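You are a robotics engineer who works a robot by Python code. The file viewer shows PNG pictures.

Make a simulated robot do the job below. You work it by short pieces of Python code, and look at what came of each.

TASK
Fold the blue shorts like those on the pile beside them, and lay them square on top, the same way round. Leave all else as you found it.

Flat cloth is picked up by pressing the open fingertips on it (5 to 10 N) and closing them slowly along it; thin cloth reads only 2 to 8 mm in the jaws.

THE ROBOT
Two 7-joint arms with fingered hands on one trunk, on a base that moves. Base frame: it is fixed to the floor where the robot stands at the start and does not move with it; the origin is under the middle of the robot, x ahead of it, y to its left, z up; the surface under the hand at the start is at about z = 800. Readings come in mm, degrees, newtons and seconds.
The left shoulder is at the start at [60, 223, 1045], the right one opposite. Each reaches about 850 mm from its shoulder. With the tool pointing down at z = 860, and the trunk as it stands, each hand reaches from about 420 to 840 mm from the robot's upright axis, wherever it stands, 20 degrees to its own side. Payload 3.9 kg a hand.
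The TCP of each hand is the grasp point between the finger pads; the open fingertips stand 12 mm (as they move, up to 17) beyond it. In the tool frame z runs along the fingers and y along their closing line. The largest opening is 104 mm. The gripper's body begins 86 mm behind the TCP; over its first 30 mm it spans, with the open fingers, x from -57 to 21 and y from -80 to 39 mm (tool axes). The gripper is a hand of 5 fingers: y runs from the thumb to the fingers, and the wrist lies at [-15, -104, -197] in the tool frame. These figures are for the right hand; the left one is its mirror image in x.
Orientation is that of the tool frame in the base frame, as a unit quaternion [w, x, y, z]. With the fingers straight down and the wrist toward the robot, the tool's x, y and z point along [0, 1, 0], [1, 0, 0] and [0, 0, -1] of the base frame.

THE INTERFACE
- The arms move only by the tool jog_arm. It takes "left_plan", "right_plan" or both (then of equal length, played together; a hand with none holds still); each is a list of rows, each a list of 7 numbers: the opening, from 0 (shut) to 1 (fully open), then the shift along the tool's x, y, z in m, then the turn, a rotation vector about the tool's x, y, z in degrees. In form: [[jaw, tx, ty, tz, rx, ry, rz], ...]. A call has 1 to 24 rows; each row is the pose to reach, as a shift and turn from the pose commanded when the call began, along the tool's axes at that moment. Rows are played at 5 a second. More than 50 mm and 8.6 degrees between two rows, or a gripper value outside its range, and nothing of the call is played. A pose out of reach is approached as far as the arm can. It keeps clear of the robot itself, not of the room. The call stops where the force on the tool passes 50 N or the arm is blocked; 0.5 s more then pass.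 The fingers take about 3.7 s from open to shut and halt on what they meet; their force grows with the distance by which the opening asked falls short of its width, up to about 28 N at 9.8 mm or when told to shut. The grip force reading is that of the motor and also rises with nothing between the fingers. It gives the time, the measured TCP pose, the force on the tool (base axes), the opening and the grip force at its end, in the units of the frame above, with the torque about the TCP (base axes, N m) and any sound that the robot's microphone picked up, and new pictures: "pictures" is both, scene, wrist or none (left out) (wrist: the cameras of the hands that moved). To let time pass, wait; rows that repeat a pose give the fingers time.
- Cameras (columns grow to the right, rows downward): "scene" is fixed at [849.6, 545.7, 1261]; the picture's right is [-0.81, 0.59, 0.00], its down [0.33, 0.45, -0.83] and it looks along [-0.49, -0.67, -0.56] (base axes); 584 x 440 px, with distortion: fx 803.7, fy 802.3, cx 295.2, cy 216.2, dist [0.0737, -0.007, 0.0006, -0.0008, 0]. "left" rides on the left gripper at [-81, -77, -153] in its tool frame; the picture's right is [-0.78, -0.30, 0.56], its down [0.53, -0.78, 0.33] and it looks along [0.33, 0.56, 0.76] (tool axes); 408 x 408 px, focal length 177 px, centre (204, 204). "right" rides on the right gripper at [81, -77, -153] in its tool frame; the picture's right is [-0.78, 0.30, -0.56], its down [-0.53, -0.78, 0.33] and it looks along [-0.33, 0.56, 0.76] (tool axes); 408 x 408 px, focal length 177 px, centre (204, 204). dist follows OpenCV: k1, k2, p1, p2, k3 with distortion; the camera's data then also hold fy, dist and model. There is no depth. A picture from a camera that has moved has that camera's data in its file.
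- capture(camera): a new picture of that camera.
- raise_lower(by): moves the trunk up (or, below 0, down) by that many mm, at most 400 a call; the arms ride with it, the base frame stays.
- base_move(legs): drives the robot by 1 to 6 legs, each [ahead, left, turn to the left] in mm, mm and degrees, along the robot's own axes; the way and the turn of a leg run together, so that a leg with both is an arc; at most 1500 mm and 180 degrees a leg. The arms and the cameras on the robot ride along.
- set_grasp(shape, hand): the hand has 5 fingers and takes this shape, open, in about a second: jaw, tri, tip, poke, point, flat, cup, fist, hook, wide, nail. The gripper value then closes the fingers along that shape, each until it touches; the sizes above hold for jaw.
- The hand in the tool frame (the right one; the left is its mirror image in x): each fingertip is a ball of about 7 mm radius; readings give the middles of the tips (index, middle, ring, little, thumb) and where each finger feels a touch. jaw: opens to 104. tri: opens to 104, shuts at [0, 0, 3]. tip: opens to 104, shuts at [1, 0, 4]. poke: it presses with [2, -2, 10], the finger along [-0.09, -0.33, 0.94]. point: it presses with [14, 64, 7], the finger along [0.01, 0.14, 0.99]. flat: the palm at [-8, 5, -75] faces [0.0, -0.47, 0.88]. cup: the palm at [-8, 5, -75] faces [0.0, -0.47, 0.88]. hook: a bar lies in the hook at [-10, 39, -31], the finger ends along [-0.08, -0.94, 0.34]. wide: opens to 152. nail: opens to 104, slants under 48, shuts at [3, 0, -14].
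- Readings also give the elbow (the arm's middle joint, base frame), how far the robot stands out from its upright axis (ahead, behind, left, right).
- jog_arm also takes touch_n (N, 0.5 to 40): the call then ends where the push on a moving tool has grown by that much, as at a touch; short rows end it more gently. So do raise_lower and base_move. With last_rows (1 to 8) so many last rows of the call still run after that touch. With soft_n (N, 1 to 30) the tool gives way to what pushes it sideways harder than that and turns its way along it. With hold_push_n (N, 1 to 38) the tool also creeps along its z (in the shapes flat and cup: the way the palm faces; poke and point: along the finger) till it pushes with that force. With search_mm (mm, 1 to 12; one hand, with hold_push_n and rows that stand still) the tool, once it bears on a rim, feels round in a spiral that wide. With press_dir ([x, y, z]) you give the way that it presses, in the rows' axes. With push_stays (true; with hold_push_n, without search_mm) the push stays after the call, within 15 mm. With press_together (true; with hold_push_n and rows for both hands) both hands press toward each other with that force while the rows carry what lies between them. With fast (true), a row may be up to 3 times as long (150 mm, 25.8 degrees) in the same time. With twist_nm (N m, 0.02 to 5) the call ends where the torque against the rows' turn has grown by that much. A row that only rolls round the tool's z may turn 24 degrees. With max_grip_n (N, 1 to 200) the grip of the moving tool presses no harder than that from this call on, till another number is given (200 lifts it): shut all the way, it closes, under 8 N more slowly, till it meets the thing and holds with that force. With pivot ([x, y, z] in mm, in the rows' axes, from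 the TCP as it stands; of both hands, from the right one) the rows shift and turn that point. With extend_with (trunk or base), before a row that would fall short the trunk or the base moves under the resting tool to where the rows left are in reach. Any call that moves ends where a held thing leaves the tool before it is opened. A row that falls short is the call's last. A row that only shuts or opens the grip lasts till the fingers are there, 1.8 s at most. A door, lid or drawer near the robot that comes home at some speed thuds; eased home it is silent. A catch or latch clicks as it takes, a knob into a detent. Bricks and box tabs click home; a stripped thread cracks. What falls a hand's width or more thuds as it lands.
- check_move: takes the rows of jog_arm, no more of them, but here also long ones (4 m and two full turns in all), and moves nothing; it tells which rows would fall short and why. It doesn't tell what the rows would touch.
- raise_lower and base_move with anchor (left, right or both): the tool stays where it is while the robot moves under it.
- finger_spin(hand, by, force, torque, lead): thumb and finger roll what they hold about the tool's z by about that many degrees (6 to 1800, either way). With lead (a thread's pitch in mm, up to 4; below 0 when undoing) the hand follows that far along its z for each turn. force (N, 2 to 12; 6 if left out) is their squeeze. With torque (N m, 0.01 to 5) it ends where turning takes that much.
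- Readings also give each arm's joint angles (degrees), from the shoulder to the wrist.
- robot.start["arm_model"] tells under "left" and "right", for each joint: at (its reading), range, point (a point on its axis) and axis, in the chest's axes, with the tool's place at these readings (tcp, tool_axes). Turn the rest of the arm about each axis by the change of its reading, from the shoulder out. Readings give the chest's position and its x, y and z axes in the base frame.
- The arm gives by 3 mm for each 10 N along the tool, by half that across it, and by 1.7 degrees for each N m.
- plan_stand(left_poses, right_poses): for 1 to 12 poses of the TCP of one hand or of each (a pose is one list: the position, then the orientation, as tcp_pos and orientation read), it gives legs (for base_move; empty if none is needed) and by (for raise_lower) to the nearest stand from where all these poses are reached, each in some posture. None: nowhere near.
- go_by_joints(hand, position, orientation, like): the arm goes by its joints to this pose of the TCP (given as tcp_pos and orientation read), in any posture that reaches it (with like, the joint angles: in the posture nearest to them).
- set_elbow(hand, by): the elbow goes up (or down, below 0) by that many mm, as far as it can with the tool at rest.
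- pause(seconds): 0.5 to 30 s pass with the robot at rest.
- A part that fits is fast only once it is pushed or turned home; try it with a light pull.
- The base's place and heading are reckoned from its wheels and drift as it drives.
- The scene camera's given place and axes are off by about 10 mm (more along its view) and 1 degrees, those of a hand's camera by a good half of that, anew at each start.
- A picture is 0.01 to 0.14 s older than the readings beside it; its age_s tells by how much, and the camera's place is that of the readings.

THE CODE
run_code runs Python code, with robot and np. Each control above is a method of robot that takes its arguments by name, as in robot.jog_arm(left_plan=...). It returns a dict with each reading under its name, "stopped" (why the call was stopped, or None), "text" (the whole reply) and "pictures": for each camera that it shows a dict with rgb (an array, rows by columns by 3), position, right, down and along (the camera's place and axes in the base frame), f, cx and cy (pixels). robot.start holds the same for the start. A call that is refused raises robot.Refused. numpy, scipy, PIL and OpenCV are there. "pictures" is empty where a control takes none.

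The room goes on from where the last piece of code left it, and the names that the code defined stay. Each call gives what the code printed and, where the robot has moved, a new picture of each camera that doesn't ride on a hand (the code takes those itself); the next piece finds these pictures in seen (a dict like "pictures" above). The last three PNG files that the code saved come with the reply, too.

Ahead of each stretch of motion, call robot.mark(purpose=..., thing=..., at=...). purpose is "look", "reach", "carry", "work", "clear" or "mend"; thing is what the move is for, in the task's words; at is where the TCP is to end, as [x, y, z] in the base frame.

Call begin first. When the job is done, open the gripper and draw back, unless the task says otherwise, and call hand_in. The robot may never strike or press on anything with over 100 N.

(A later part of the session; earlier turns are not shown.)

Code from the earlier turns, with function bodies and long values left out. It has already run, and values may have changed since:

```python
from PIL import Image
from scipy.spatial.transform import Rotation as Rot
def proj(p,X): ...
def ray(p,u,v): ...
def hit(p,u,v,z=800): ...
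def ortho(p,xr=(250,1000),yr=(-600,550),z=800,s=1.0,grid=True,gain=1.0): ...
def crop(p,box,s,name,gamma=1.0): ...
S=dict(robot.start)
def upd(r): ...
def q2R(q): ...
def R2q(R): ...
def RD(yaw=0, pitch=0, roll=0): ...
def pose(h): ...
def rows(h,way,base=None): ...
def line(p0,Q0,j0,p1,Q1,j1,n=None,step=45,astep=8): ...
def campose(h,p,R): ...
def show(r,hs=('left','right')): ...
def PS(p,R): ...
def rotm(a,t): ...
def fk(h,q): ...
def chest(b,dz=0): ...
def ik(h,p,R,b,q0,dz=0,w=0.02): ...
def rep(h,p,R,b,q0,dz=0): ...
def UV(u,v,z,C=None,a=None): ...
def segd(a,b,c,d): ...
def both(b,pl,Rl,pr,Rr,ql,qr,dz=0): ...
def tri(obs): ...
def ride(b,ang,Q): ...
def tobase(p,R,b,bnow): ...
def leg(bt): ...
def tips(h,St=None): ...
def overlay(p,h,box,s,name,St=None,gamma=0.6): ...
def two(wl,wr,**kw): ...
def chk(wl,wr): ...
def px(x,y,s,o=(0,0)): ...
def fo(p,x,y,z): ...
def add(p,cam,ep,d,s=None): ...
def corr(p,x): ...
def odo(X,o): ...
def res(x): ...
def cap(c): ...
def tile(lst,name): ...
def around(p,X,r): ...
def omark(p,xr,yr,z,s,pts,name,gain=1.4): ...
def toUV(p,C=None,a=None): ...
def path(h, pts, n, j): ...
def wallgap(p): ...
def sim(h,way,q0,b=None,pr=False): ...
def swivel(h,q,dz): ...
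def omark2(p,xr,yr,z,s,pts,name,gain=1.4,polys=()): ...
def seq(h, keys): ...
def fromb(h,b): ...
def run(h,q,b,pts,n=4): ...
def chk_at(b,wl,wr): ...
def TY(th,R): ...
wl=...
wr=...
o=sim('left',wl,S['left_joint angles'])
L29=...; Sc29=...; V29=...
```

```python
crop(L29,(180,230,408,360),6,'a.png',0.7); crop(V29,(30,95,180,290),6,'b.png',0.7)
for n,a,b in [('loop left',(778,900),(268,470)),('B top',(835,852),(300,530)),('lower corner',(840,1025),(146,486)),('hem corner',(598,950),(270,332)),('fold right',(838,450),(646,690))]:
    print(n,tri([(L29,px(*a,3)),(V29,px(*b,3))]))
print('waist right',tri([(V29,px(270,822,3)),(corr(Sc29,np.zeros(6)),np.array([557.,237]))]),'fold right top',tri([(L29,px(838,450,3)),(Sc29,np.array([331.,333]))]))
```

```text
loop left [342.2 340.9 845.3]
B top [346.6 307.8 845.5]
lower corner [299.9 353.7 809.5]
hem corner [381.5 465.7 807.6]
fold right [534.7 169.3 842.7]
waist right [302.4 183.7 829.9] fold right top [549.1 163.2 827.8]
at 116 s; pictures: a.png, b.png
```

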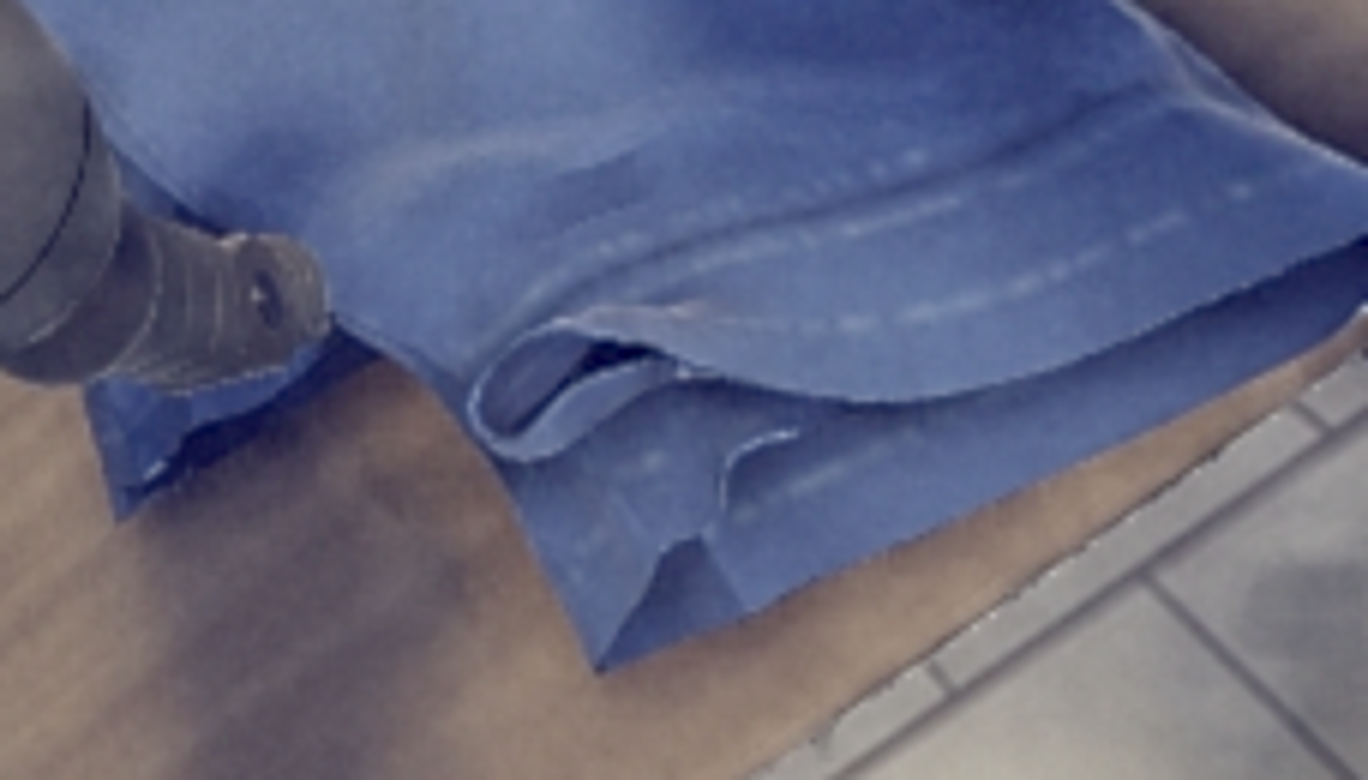

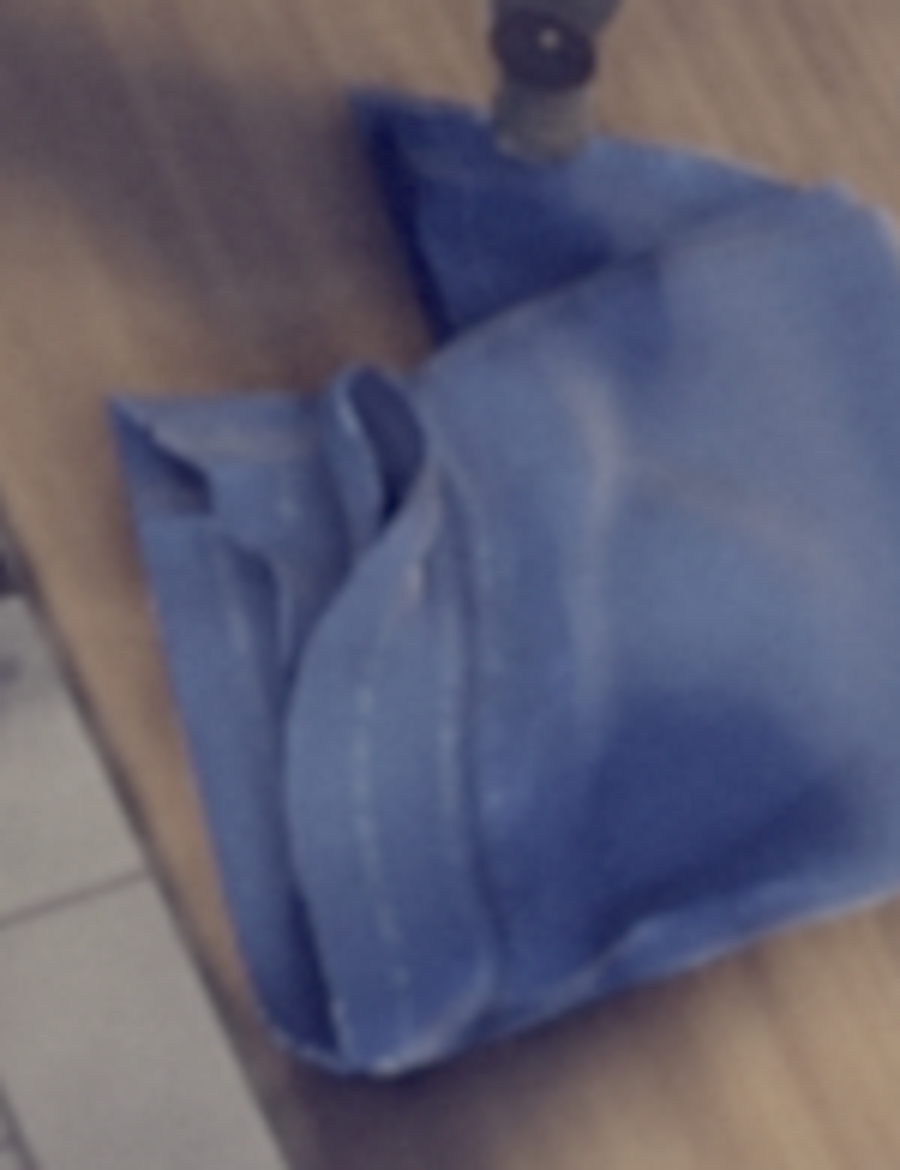

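```python
robot.mark(purpose='work',thing='smooth the waistband corner of the blue shorts flat',at=[276,320,818])
Rb=RD(-4,-4)
# fingers stand 42 mm ahead of the TCP
wl=seq('left',[([345,321,880],RD(-6,0),.7,2),([336,321,830],Rb,.7,2),([310,321,826],Rb,.7,2),([278,320,823],Rb,.7,3),([276,320,818],Rb,.7,2)])
o=sim('left',wl,S['left_joint angles']); print([round(wallgap(e)) for q,e,w in o],o[-1])
if chk(wl,None):
    r=upd(robot.jog_arm(**two(wl,None))); show(r,['left']); print(tips('left'))
    V30=cap('right'); L30=cap('left')
    crop(V30,(0,60,240,300),4,'a.png',0.7); crop(L30,(150,100,408,358),4,'b.png',0.6)
```

```text
[131, 128, 131, 134, 129, 124, 120, 115, 112, 112, 112] (array([  8.4,  52.8, -15.3, 135.9,  38.5, -81.7,  32.4]), array([-50.4, 506.6, 931.5]), array([ 186.8,  341.2, 1022.1]))
['every row is in reach']
stopped None t 118.1
left [277.0, 320.4, 819.7] [-0.022, 0.733, 0.68, -0.02] F [1.1, 0.2, 4.0] w 71.8 g 0.1 J [8.1, 52.7, -14.4, 135.6, 38.7, -81.3, 31.4] elb [-53.0, 503.0, 932.0]
base [-46.1, 20.5, 8.3] chest [-56.6, 18.6, 1134.7] [-250.0, 141.0]
[[319.8 310.6 812.5]
 [321.7 328.4 813.7]
 [323.3 343.8 818.3]
 [325.2 359.8 830.4]
 [233.  323.3 819. ]]
at 118 s; pictures: scene, a.png, b.png
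```

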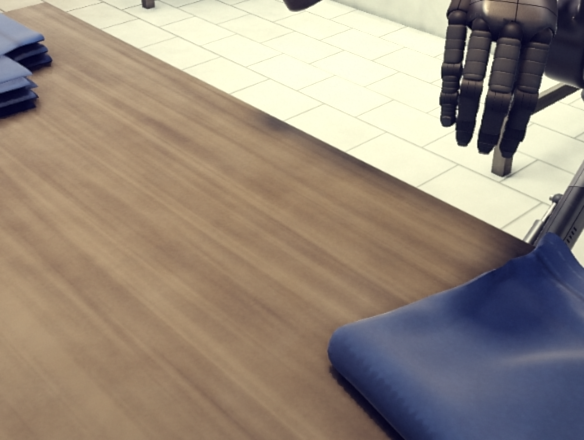

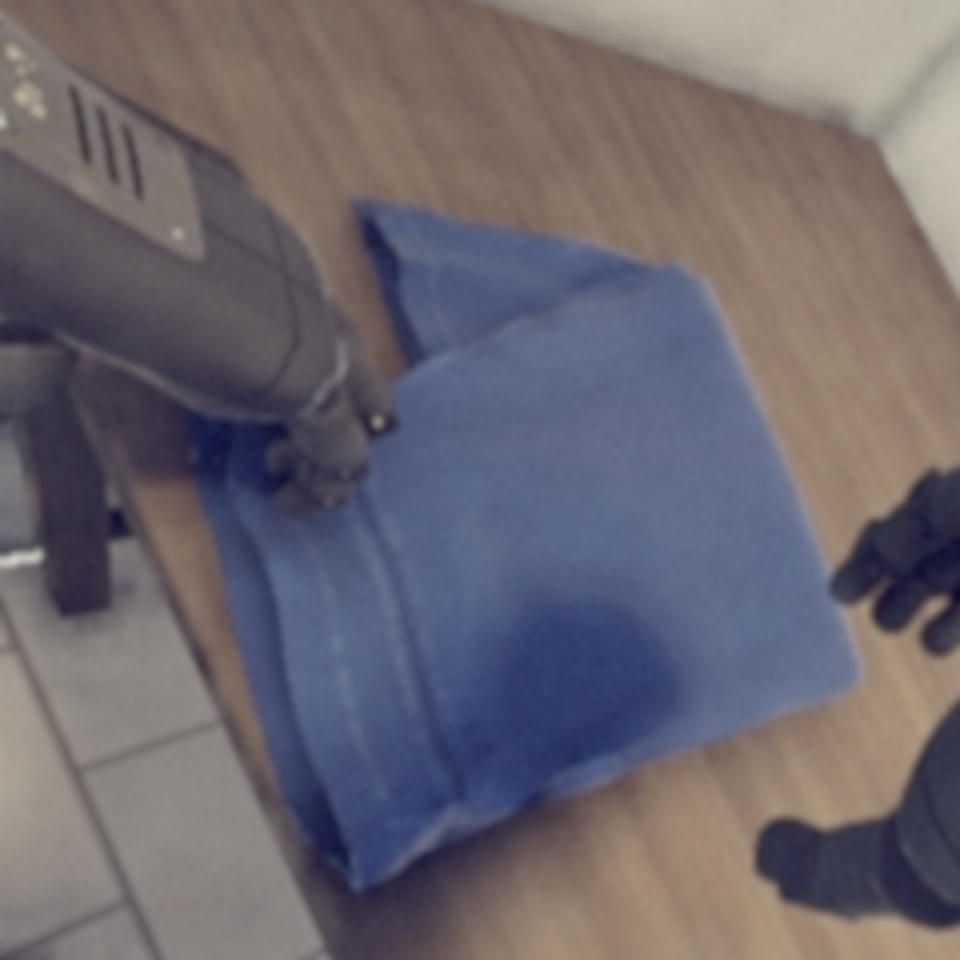

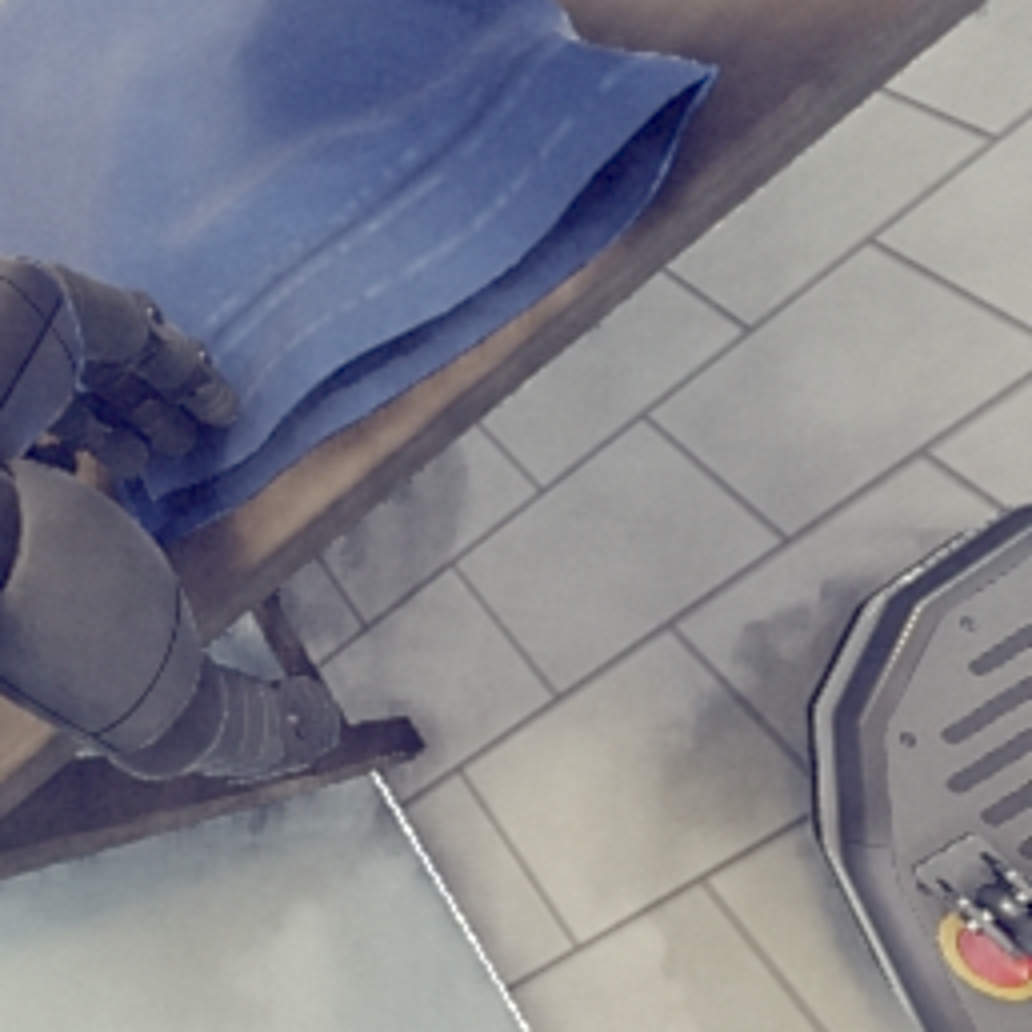

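```python
robot.mark(purpose='reach',thing='the fold edge of the folded blue shorts',at=[560,418,885])
wl=seq('left',[([285,321,850],RD(-4,-3),.7,1),([370,350,915],RD(-8,-4),.55,3),([470,378,915],RD(-10,-8),.45,3)])
wr=seq('right',[([390,168,960],TY(6,RD(38,0)),.6,1),([420,162,940],RD(25,-3),.5,3),([470,155,920],RD(12,-8),.45,3)])
b5=(40,60,8.3)
o=sim('left',wl,S['left_joint angles']); print([round(wallgap(e)) for q,e,w in o],o[-1])
if chk(wl,wr):
    r=upd(robot.jog_arm(**two(wl,wr))); show(r); S['_jleft']=S['_jright']=.45
    V31=cap('right'); L31=cap('left')
    r=upd(robot.base_move(legs=[leg(b5)])); show(r)
    V32=cap('right'); L32=cap('left')
    A_=omark2(V32,(400,660),(120,500),822,2,tips('right'),None); B_=omark2(L32,(400,660),(120,500),822,2,tips('left'),None,gain=1.4)
    C_=omark2(V31,(300,660),(120,500),822,2,[],None); D_=omark2(L31,(300,660),(120,500),822,2,[],None,gain=1.4)
    W=Image.new('RGB',(A_.width*2,A_.height+C_.height)); W.paste(A_,(0,0)); W.paste(B_,(A_.width,0)); W.paste(C_,(0,A_.height)); W.paste(D_,(A_.width,A_.height)); W.save('c.png')
```

```text
[111, 114, 119, 125, 137, 150, 165] (array([ 55.3,  37.9, -27.6,  90.5,  51.5, -92.1,   6.4]), array([139.7, 469.5, 979.3]), array([ 397.7,  405.9, 1124.9]))
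['every row is in reach']
stopped None t 120.0
left [469.7, 378.0, 911.6] [-0.057, 0.764, 0.64, -0.052] F [-0.1, -0.3, -0.1] w 48.0 g 0.1 J [55.4, 37.7, -27.5, 89.5, 51.6, -92.6, 5.7] elb [139.0, 465.0, 980.0]
right [470.3, 154.8, 919.9] [-0.044, 0.628, 0.775, -0.054] F [-0.3, 0.2, 0.3] w 47.0 g 0.1 J [75.7, 3.7, -65.3, 82.9, 40.6, -96.6, 61.1] elb [325.0, -157.0, 1037.0]
base [-46.1, 20.5, 8.3] chest [-54.5, 18.9, 1135.0] [-250.0, 141.0]
stopped None t 121.8
left [558.6, 417.3, 911.7] [-0.056, 0.764, 0.641, -0.05] F [-0.5, -0.2, -0.2] w 48.0 g 0.1 J [55.2, 37.7, -27.4, 89.7, 51.4, -92.4, 5.9] elb [228.0, 505.0, 980.0]
right [559.7, 194.2, 920.0] [-0.043, 0.627, 0.776, -0.053] F [0.3, 0.0, -0.1] w 47.2 g 0.0 J [75.7, 3.7, -65.3, 82.8, 40.6, -96.5, 61.0] elb [415.0, -117.0, 1037.0]
base [37.8, 57.6, 8.2] chest [34.2, 58.2, 1135.0] [-250.0, 141.0]
at 122 s; pictures: scene, c.png
```

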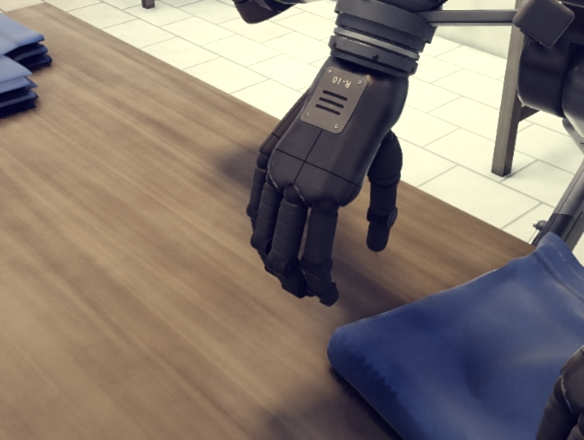

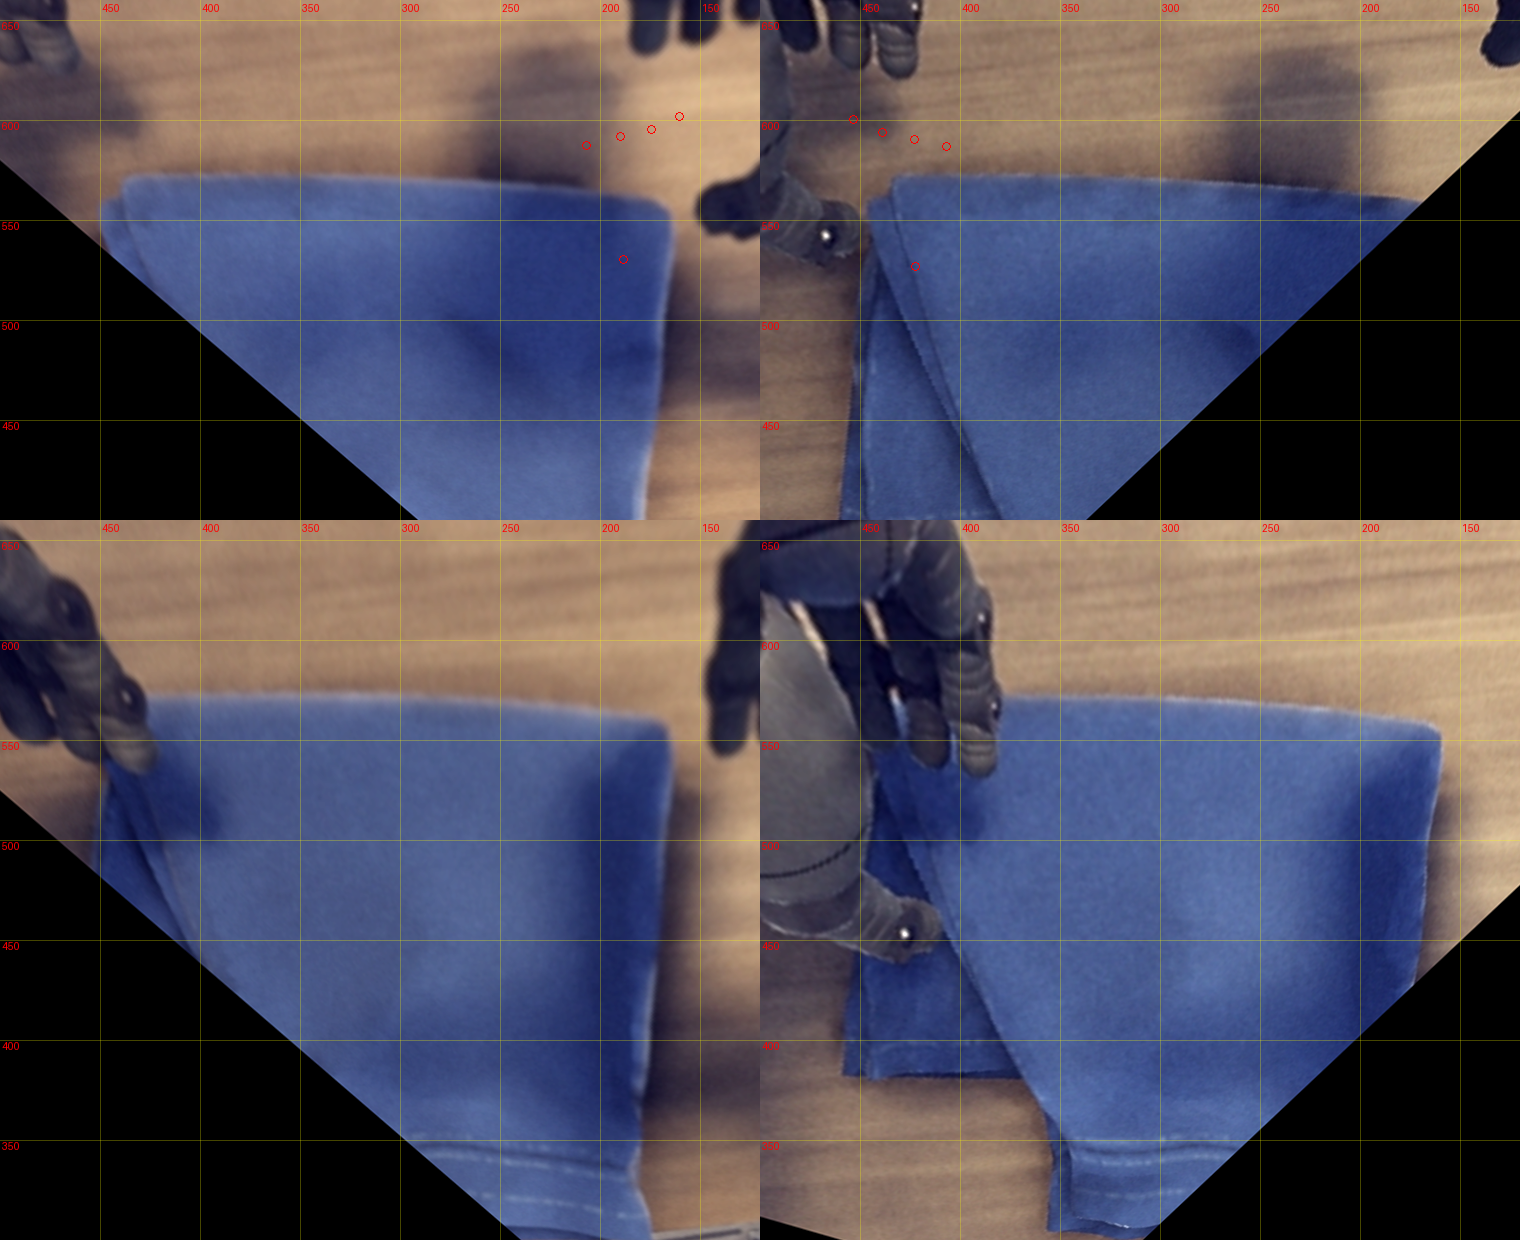

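```python
robot.mark(purpose='reach',thing='the fold edge of the folded blue shorts',at=[555,403,816])
wl=seq('left',[([557,403,865],RD(-12,-8),.44,2),([555,403,823],RD(-12,-8),.44,3)])
wr=seq('right',[([548,198,868],RD(12,-8),.44,2),([545,198,823],RD(12,-8),.44,3)])
if chk(wl,wr):
    r=upd(robot.jog_arm(**two(wl,wr))); show(r)
    r=upd(robot.jog_arm(left_plan=[[.44,0,0.0006,.004,0,0,0]]*4,right_plan=[[.44,0,0.0006,.004,0,0,0]]*4,hold_push_n=5)); show(r)
    for h in ('left','right'): print(r.get(h+'_touch'),r[h+'_ft_torque'],tips(h))
    V33=cap('right'); L33=cap('left')
    crop(L33,(100,30,408,338),3,'a.png',0.6); crop(V33,(0,30,308,338),3,'b.png',0.7); crop(cap('scene'),(280,260,584,440),3,'c.png',0.6)
```

```text
['every row is in reach']
stopped None t 123.3
left [555.0, 403.3, 823.0] [-0.054, 0.776, 0.627, -0.045] F [0.0, 0.2, 0.3] w 46.5 g 0.2 J [45.3, 36.8, -29.1, 89.2, 47.7, -81.4, 3.6] elb [201.0, 496.0, 942.0]
right [545.2, 197.9, 823.2] [-0.043, 0.627, 0.776, -0.054] F [0.3, 0.1, 0.4] w 45.8 g 0.0 J [66.2, 4.3, -70.5, 82.3, 33.0, -88.7, 63.7] elb [394.0, -123.0, 985.0]
base [37.7, 57.5, 8.2] chest [34.1, 58.3, 1135.1] [-250.0, 141.0]
stopped None t 124.3
left [554.9, 402.3, 815.6] [-0.052, 0.776, 0.627, -0.043] F [0.0, -1.0, 6.0] w 46.5 g 0.0 J [44.5, 36.6, -29.2, 88.7, 47.4, -80.0, 3.2] elb [199.0, 495.0, 939.0]
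right [545.2, 198.1, 816.1] [-0.042, 0.627, 0.776, -0.052] F [1.0, -0.4, 4.9] w 46.0 g 0.1 J [65.5, 4.2, -70.9, 81.8, 32.1, -87.7, 63.9] elb [392.0, -123.0, 981.0]
base [37.7, 57.5, 8.2] chest [33.1, 57.4, 1135.2] [-250.0, 141.0]
[[-10.6, 31.5, 11.9], None, None, None, None] [-0.09, -0.09, -0.02] [[581.1 391.1 807.6]
 [585.7 407.6 807.6]
 [591.  422.3 811.5]
 [597.7 436.7 822.3]
 [524.9 409.1 817.4]]
[[9.0, 30.5, 12.2], [-7.6, 28.2, 12.3], None, None, None] [0.01, -0.07, -0.03] [[571.  209.8 808.1]
 [576.  193.4 807.5]
 [580.7 178.  811.9]
 [587.4 164.  823.6]
 [515.5 192.2 816.9]]
at 124 s; pictures: scene, a.png, b.png, c.png
```

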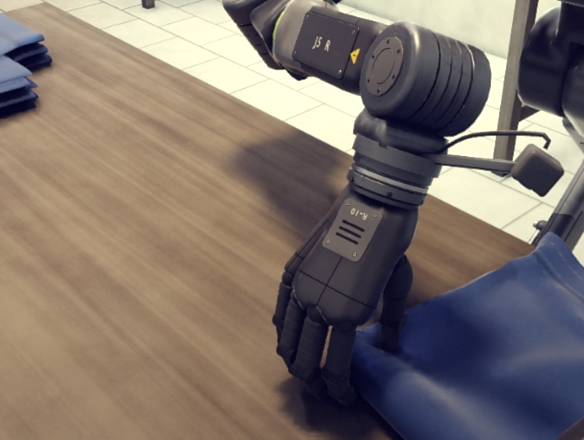

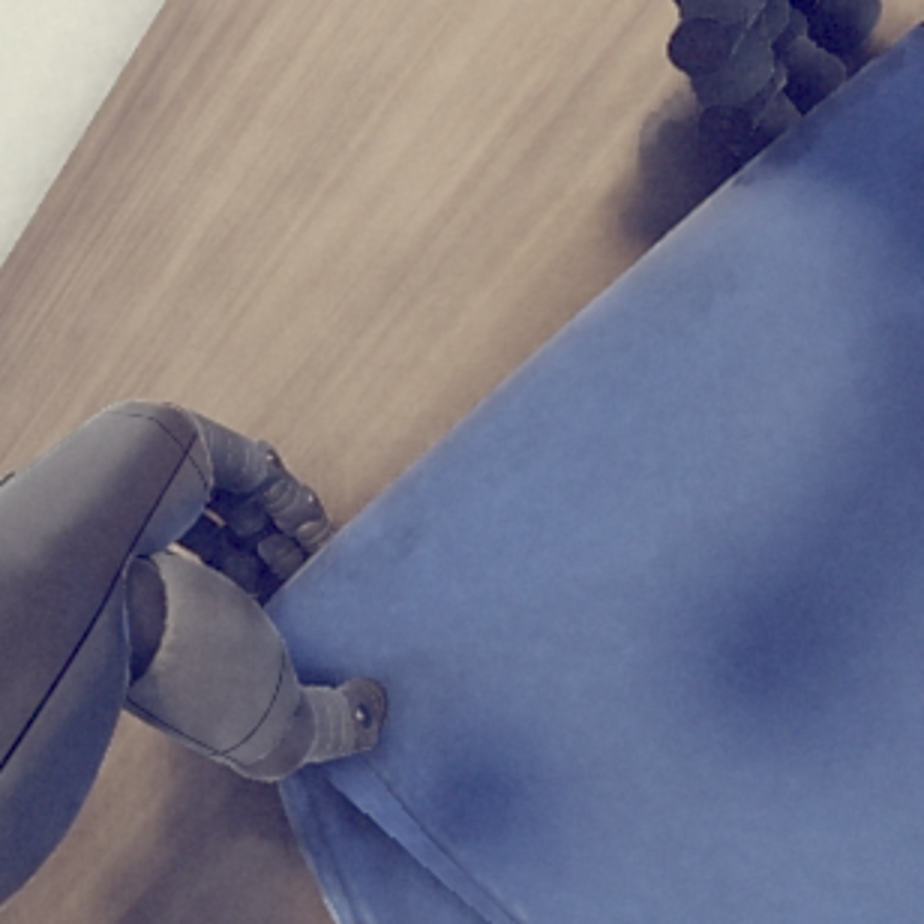

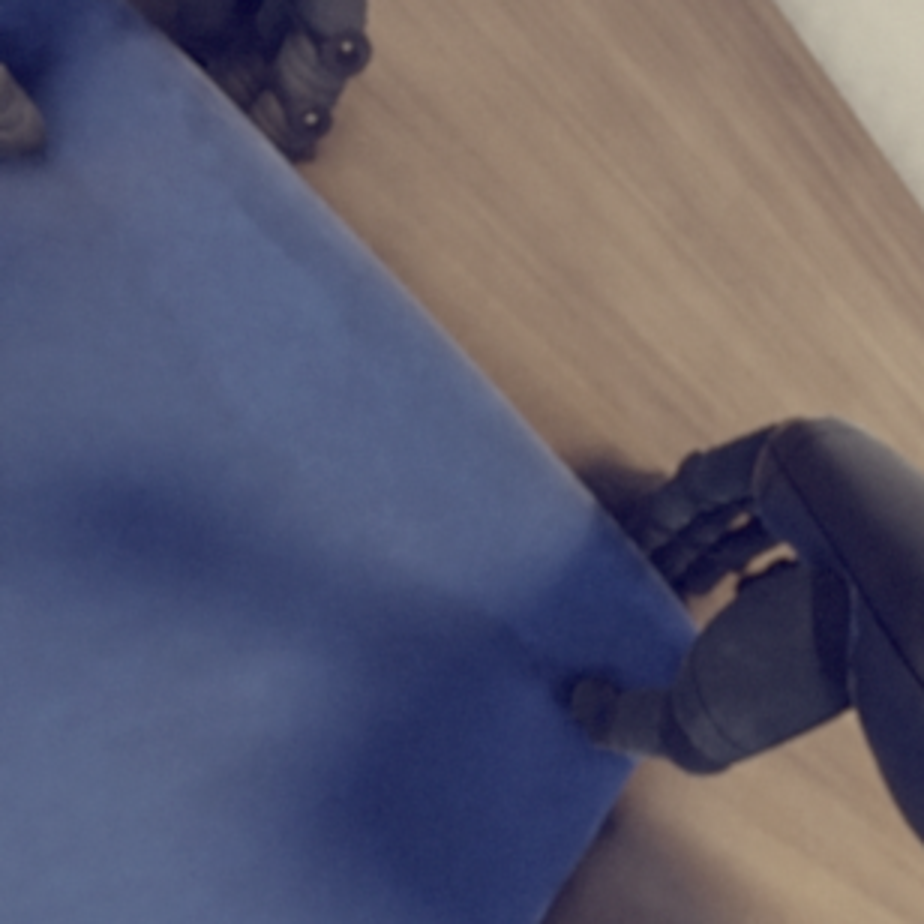

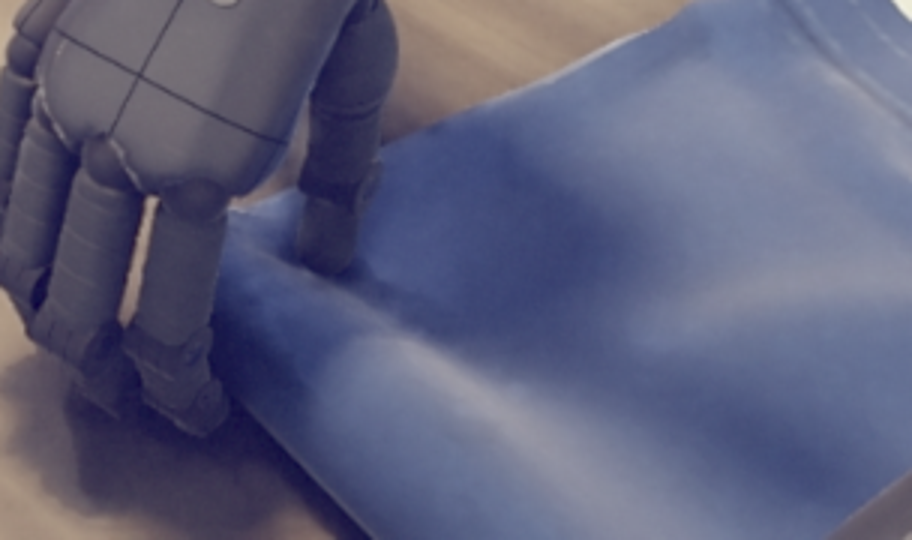

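```python
robot.mark(purpose='work',thing='pinch the fold edge of the folded blue shorts',at=[533,402,814])
pl,Rl=pose('left'); pr,Rr=pose('right')
wl=line(pl,Rl,.44,pl+[-21,0,-2],Rl,0,n=10); wl+=[wl[-1]]*2
wr=line(pr,Rr,.44,pr+[-21,0,-1.5],Rr,0,n=10); wr+=[wr[-1]]*2
r=upd(robot.jog_arm(**two(wl,wr),hold_push_n=5)); show(r); S['_jleft']=S['_jright']=0
V34=cap('right'); L34=cap('left')
crop(L34,(100,30,408,408),3,'a.png',0.6); crop(V34,(0,30,308,408),3,'b.png',0.7); crop(cap('scene'),(280,220,584,440),3,'c.png',0.6)
```

```text
stopped None t 127.3
left [535.0, 403.0, 815.4] [-0.052, 0.776, 0.627, -0.043] F [2.0, -0.7, 5.9] w 10.5 g 28.1 J [41.5, 39.0, -28.1, 93.7, 48.0, -80.6, 5.0] elb [182.0, 504.0, 936.0]
right [524.6, 198.8, 816.0] [-0.043, 0.627, 0.776, -0.052] F [1.2, 1.0, 5.7] w 13.0 g 28.4 J [64.3, 4.6, -71.3, 86.0, 31.2, -90.3, 66.2] elb [389.0, -126.0, 975.0]
base [37.7, 57.5, 8.3] chest [33.2, 57.7, 1135.1] [-250.0, 141.0]
at 127 s; pictures: scene, a.png, b.png, c.png
```

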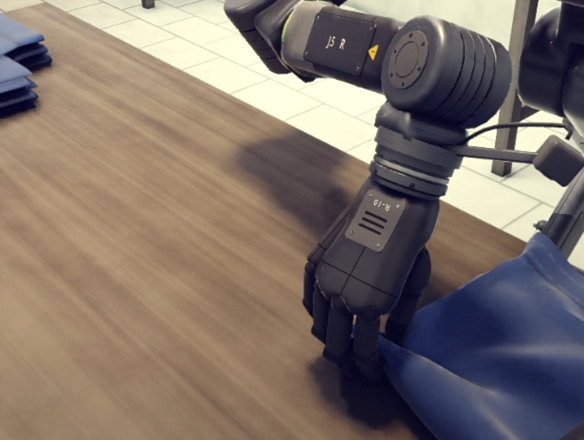

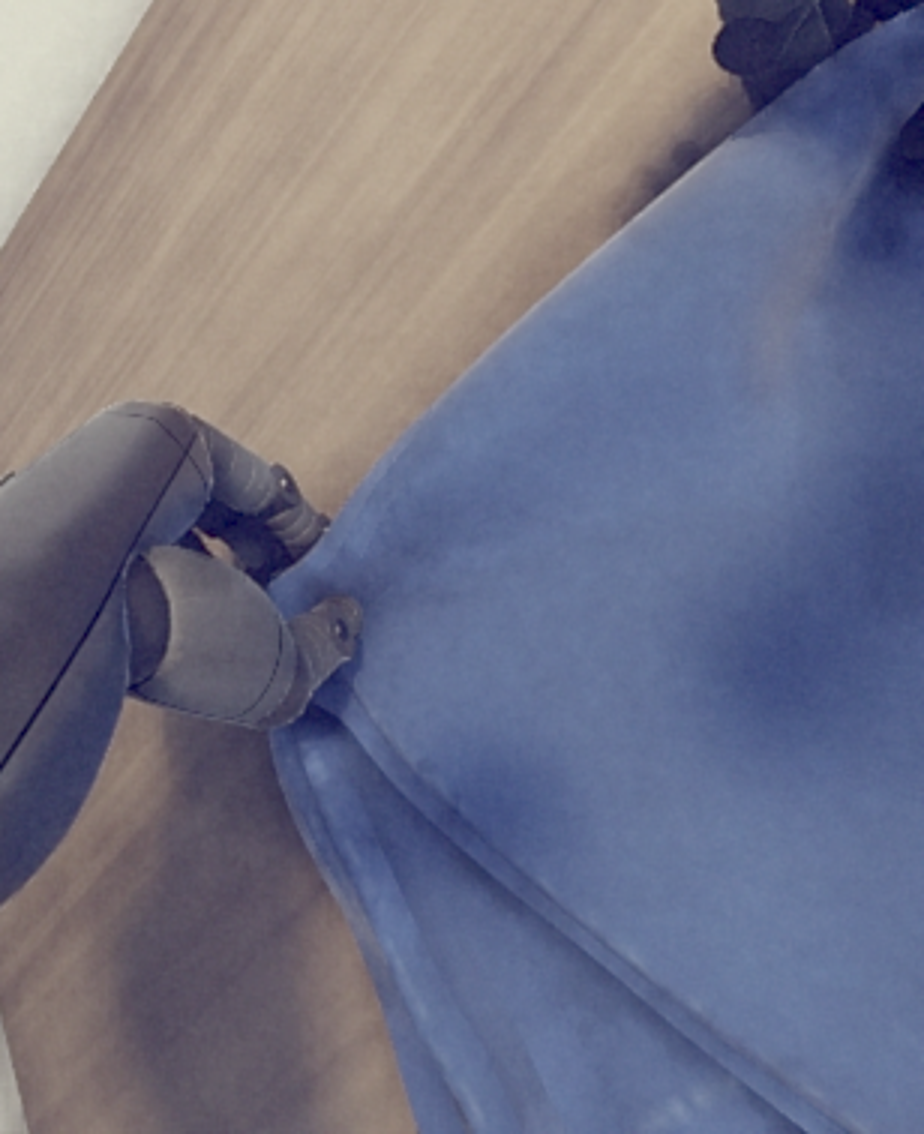

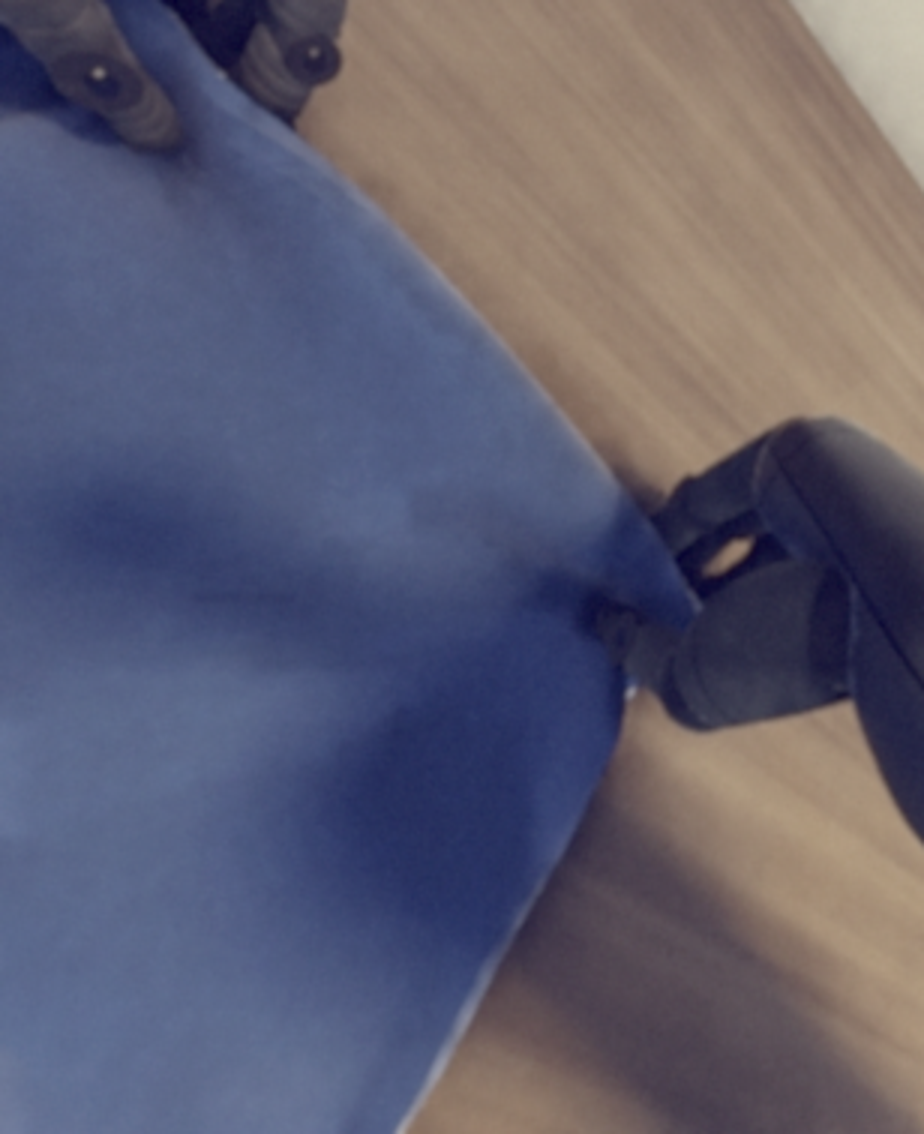

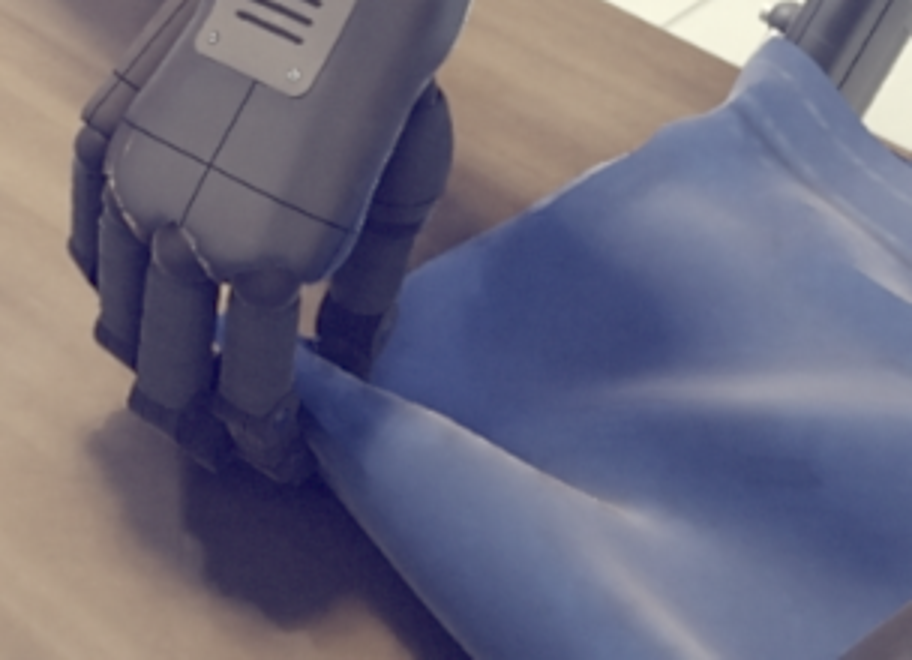

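```python
robot.mark(purpose='carry',thing='the folded blue shorts to the pile',at=[495,300,965])
pl,Rl=pose('left'); pr,Rr=pose('right')
wl=path('left',[(pl+[-15,-2,70],RD(-12,-6)),(pl+[-35,-4,150],RD(-12,-3))],9,0)
wr=path('right',[(pr+[-13,1,70],RD(12,-6)),(pr+[-30,1,150],RD(12,-3))],9,0)
o=sim('left',wl,S['left_joint angles']); print([round(wallgap(e)) for q,e,w in o],o[-1])
if chk(wl,wr):
    r=upd(robot.jog_arm(**two(wl,wr))); show(r)
    V35=cap('right'); L35=cap('left')
    crop(L35,(0,0,408,408),2,'a.png',0.6); crop(V35,(0,0,408,408),2,'b.png',0.7); crop(cap('scene'),(280,100,584,440),3,'c.png',0.55)
```

```text
[133, 130, 127, 123, 119, 116, 113, 111, 109] (array([ 51.4,  43.8, -21.3, 107.7,  57.1, -96.6,  12.6]), array([192.9, 530.1, 981.3]), array([ 411.1,  433.1, 1167.8]))
['every row is in reach']
stopped None t 129.6
left [498.4, 398.8, 962.6] [-0.024, 0.776, 0.63, -0.019] F [-0.2, -0.2, -0.9] w 4.0 g 28.5 J [50.7, 44.4, -21.1, 108.9, 57.1, -97.1, 13.5] elb [193.0, 531.0, 981.0]
right [493.7, 199.8, 963.2] [-0.018, 0.631, 0.775, -0.026] F [-0.2, 0.5, -1.4] w 9.2 g 27.2 J [87.7, 6.3, -76.7, 97.9, 51.3, -99.5, 79.7] elb [429.0, -129.0, 1100.0]
base [37.7, 57.5, 8.2] chest [33.8, 58.5, 1134.8] [-250.0, 141.0]
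at 130 s; pictures: scene, a.png, b.png, c.png
```

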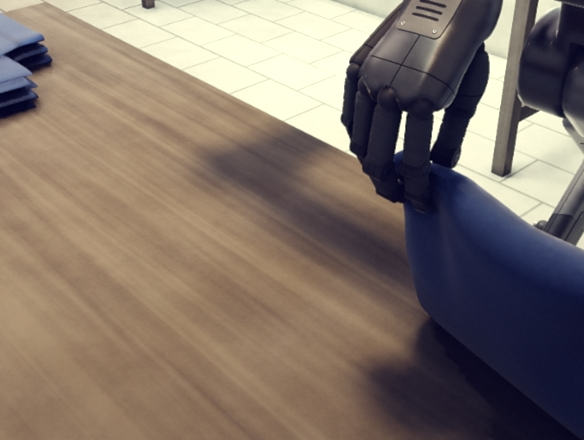

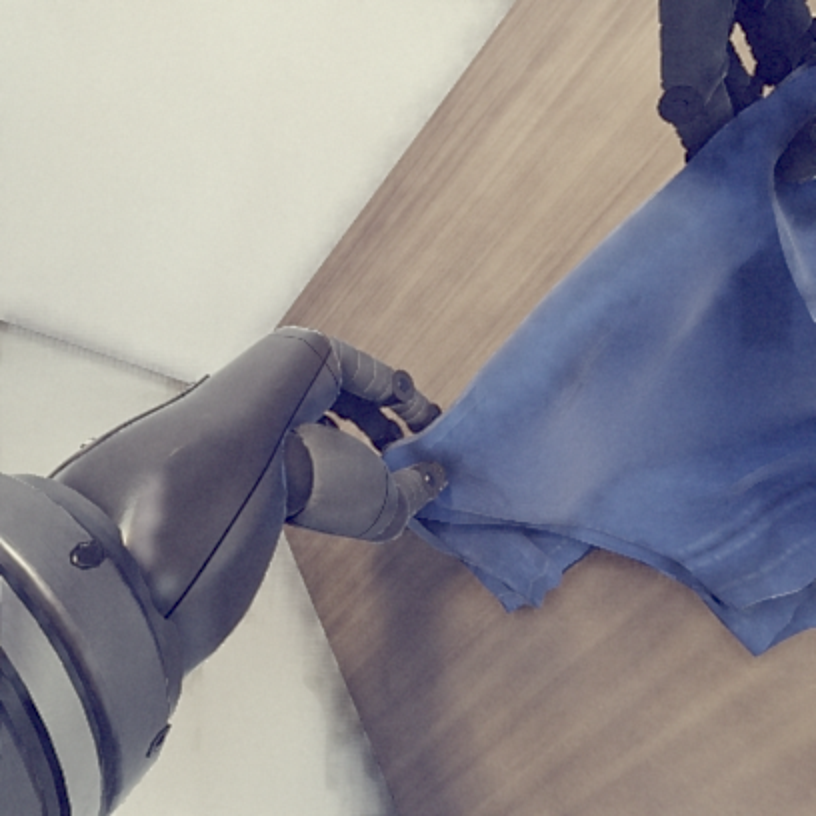

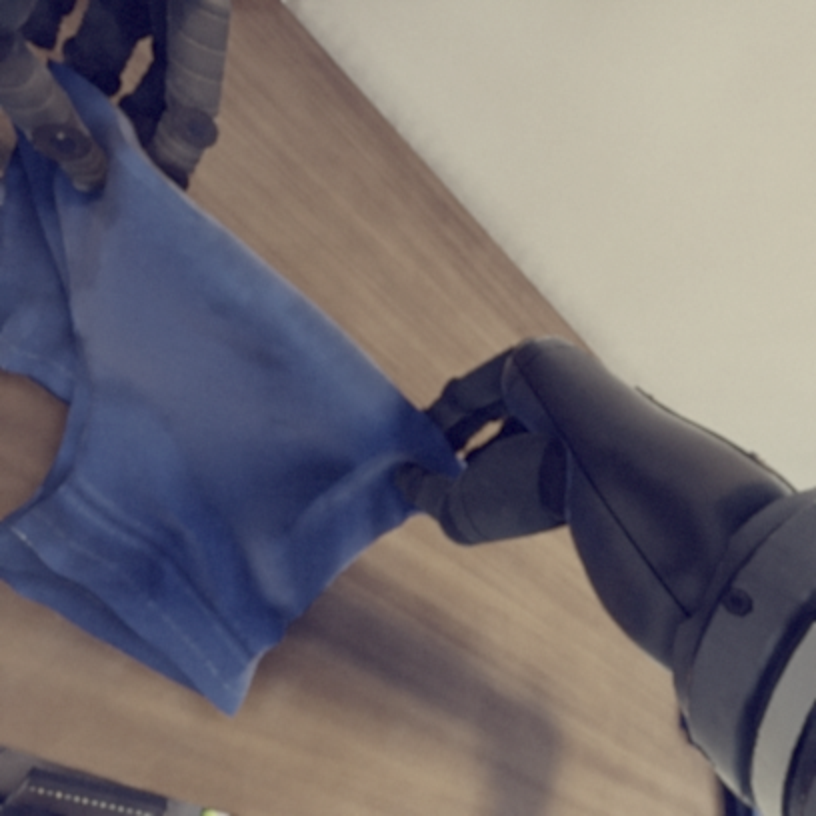

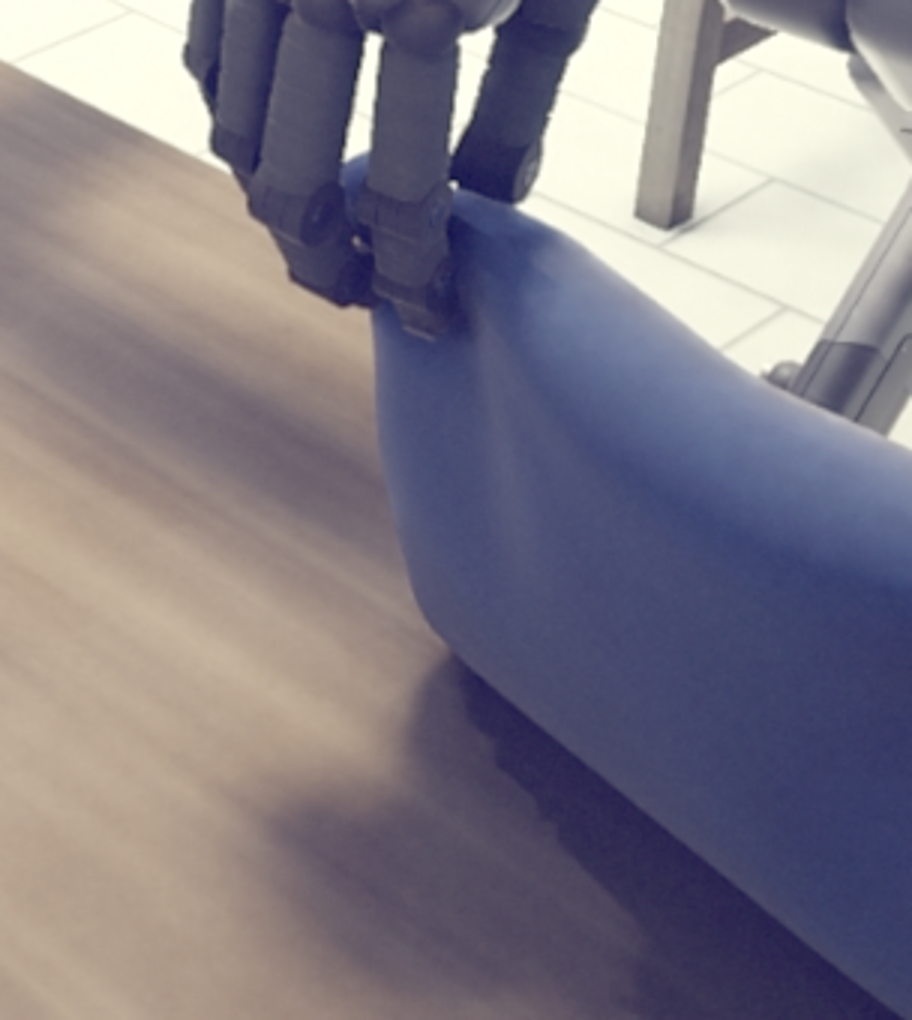

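```python
for z in (150,250,350): print(z,[np.round(Rot.from_euler('z',-8.3,degrees=True).apply(hit(L30,*px(*a,4,(150,100)),z)-[-46,20.5,0])) for a in [(812,700),(865,600),(1030,505),(825,860),(915,1030)]])
print('leg foot',hit(L30,*px(420,740,4,(150,100)),0))
PA=5.0; PC=np.array([770.,-591.])   # middle of the pile's fold edge
def PP(u,v,z): return UV(u,v,z,PC,PA)
b6=(90,-530,2)
hw=99.5
def pair(u,z,pit,v=0,yaw=0): return (PP(u,v+hw,z),RD(PA-11+yaw,pit)),(PP(u,v-hw,z),RD(PA+13+yaw,pit))
K=[pair(-290,1135,8),pair(-290,1090,5),pair(-200,1000,0),pair(-100,905,-8),pair(-40,868,-15)]
bn=S['robot x, y, heading']
for i,h in enumerate(('left','right')):
    st=tobase(*K[0][i],b6,bn); print(np.round(st[0]))
    q=run(h,S[h+'_joint angles'],tuple(bn),[pose(h),(pose(h)[0]+[-10,-10,110],pose(h)[1]),st])
    run(h,q,b6,[k[i] for k in K])
chk_at(b6,[(*k[0],0) for k in K],[(*k[1],0) for k in K])
```

```text
150 [array([225., 142., 150.]), array([261.,  51., 150.]), array([249., -85., 150.]), array([137., 227., 150.]), array([ 34., 265., 150.])]
250 [array([232., 148., 250.]), array([263.,  68., 250.]), array([253., -52., 250.]), array([154., 223., 250.]), array([ 64., 256., 250.])]
350 [array([239., 153., 350.]), array([265.,  85., 350.]), array([257., -18., 350.]), array([172., 218., 350.]), array([ 93., 247., 350.])]
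leg foot [282.7 574.6   0. ]
[ 417.  112. 1135.]
left (37.7, 57.5, 8.2)
   [ 488.  389. 1073.] [  69   41  -22  105   63 -111   17] elb [ 242.  523. 1039.] gap 111
   [ 417.  112. 1135.] [  88    3  -44  121   48 -134   70] elb [ 361.  335. 1110.] gap 149
left (90, -530, 2)
   [ 472. -517. 1090.] [  82    5  -47  123   47 -132   71] elb [ 437. -279. 1076.] gap 937
   [ 562. -509. 1000.] [  73   13  -54  110   39 -111   60] elb [ 418. -236. 1027.] gap 892
   [ 662. -501.  905.] [ 71  11 -57  81  39 -92  46] elb [ 415. -251. 1012.] gap 890
   [ 721. -495.  868.] [ 76   1 -57  51  43 -83  32] elb [ 429. -303. 1038.] gap 917
[ 455.  -84. 1135.]
right (37.7, 57.5, 8.2)
   [ 484.  190. 1073.] [  98    5  -68   95   61 -108   76] elb [ 426. -121. 1160.] gap 778
   [ 455.  -84. 1135.] [  91   56  -42  130   81 -100   50] elb [ 330. -394. 1135.] gap 846
right (90, -530, 2)
   [ 490. -715. 1090.] [ 85  59 -44 133  78 -97  51] elb [  322. -1017.  1116.] gap 1657
   [ 579. -708. 1000.] [ 75  52 -53 118  64 -87  41] elb [ 345. -993. 1073.] gap 1639
   [ 679. -699.  905.] [ 73  38 -61  88  59 -79  27] elb [ 390. -931. 1044.] gap 1582
   [ 739. -694.  868.] [ 77  25 -63  59  62 -77  13] elb [ 429. -862. 1051.] gap 1516
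['every row is in reach']
at 130 s; pictures: scene
```

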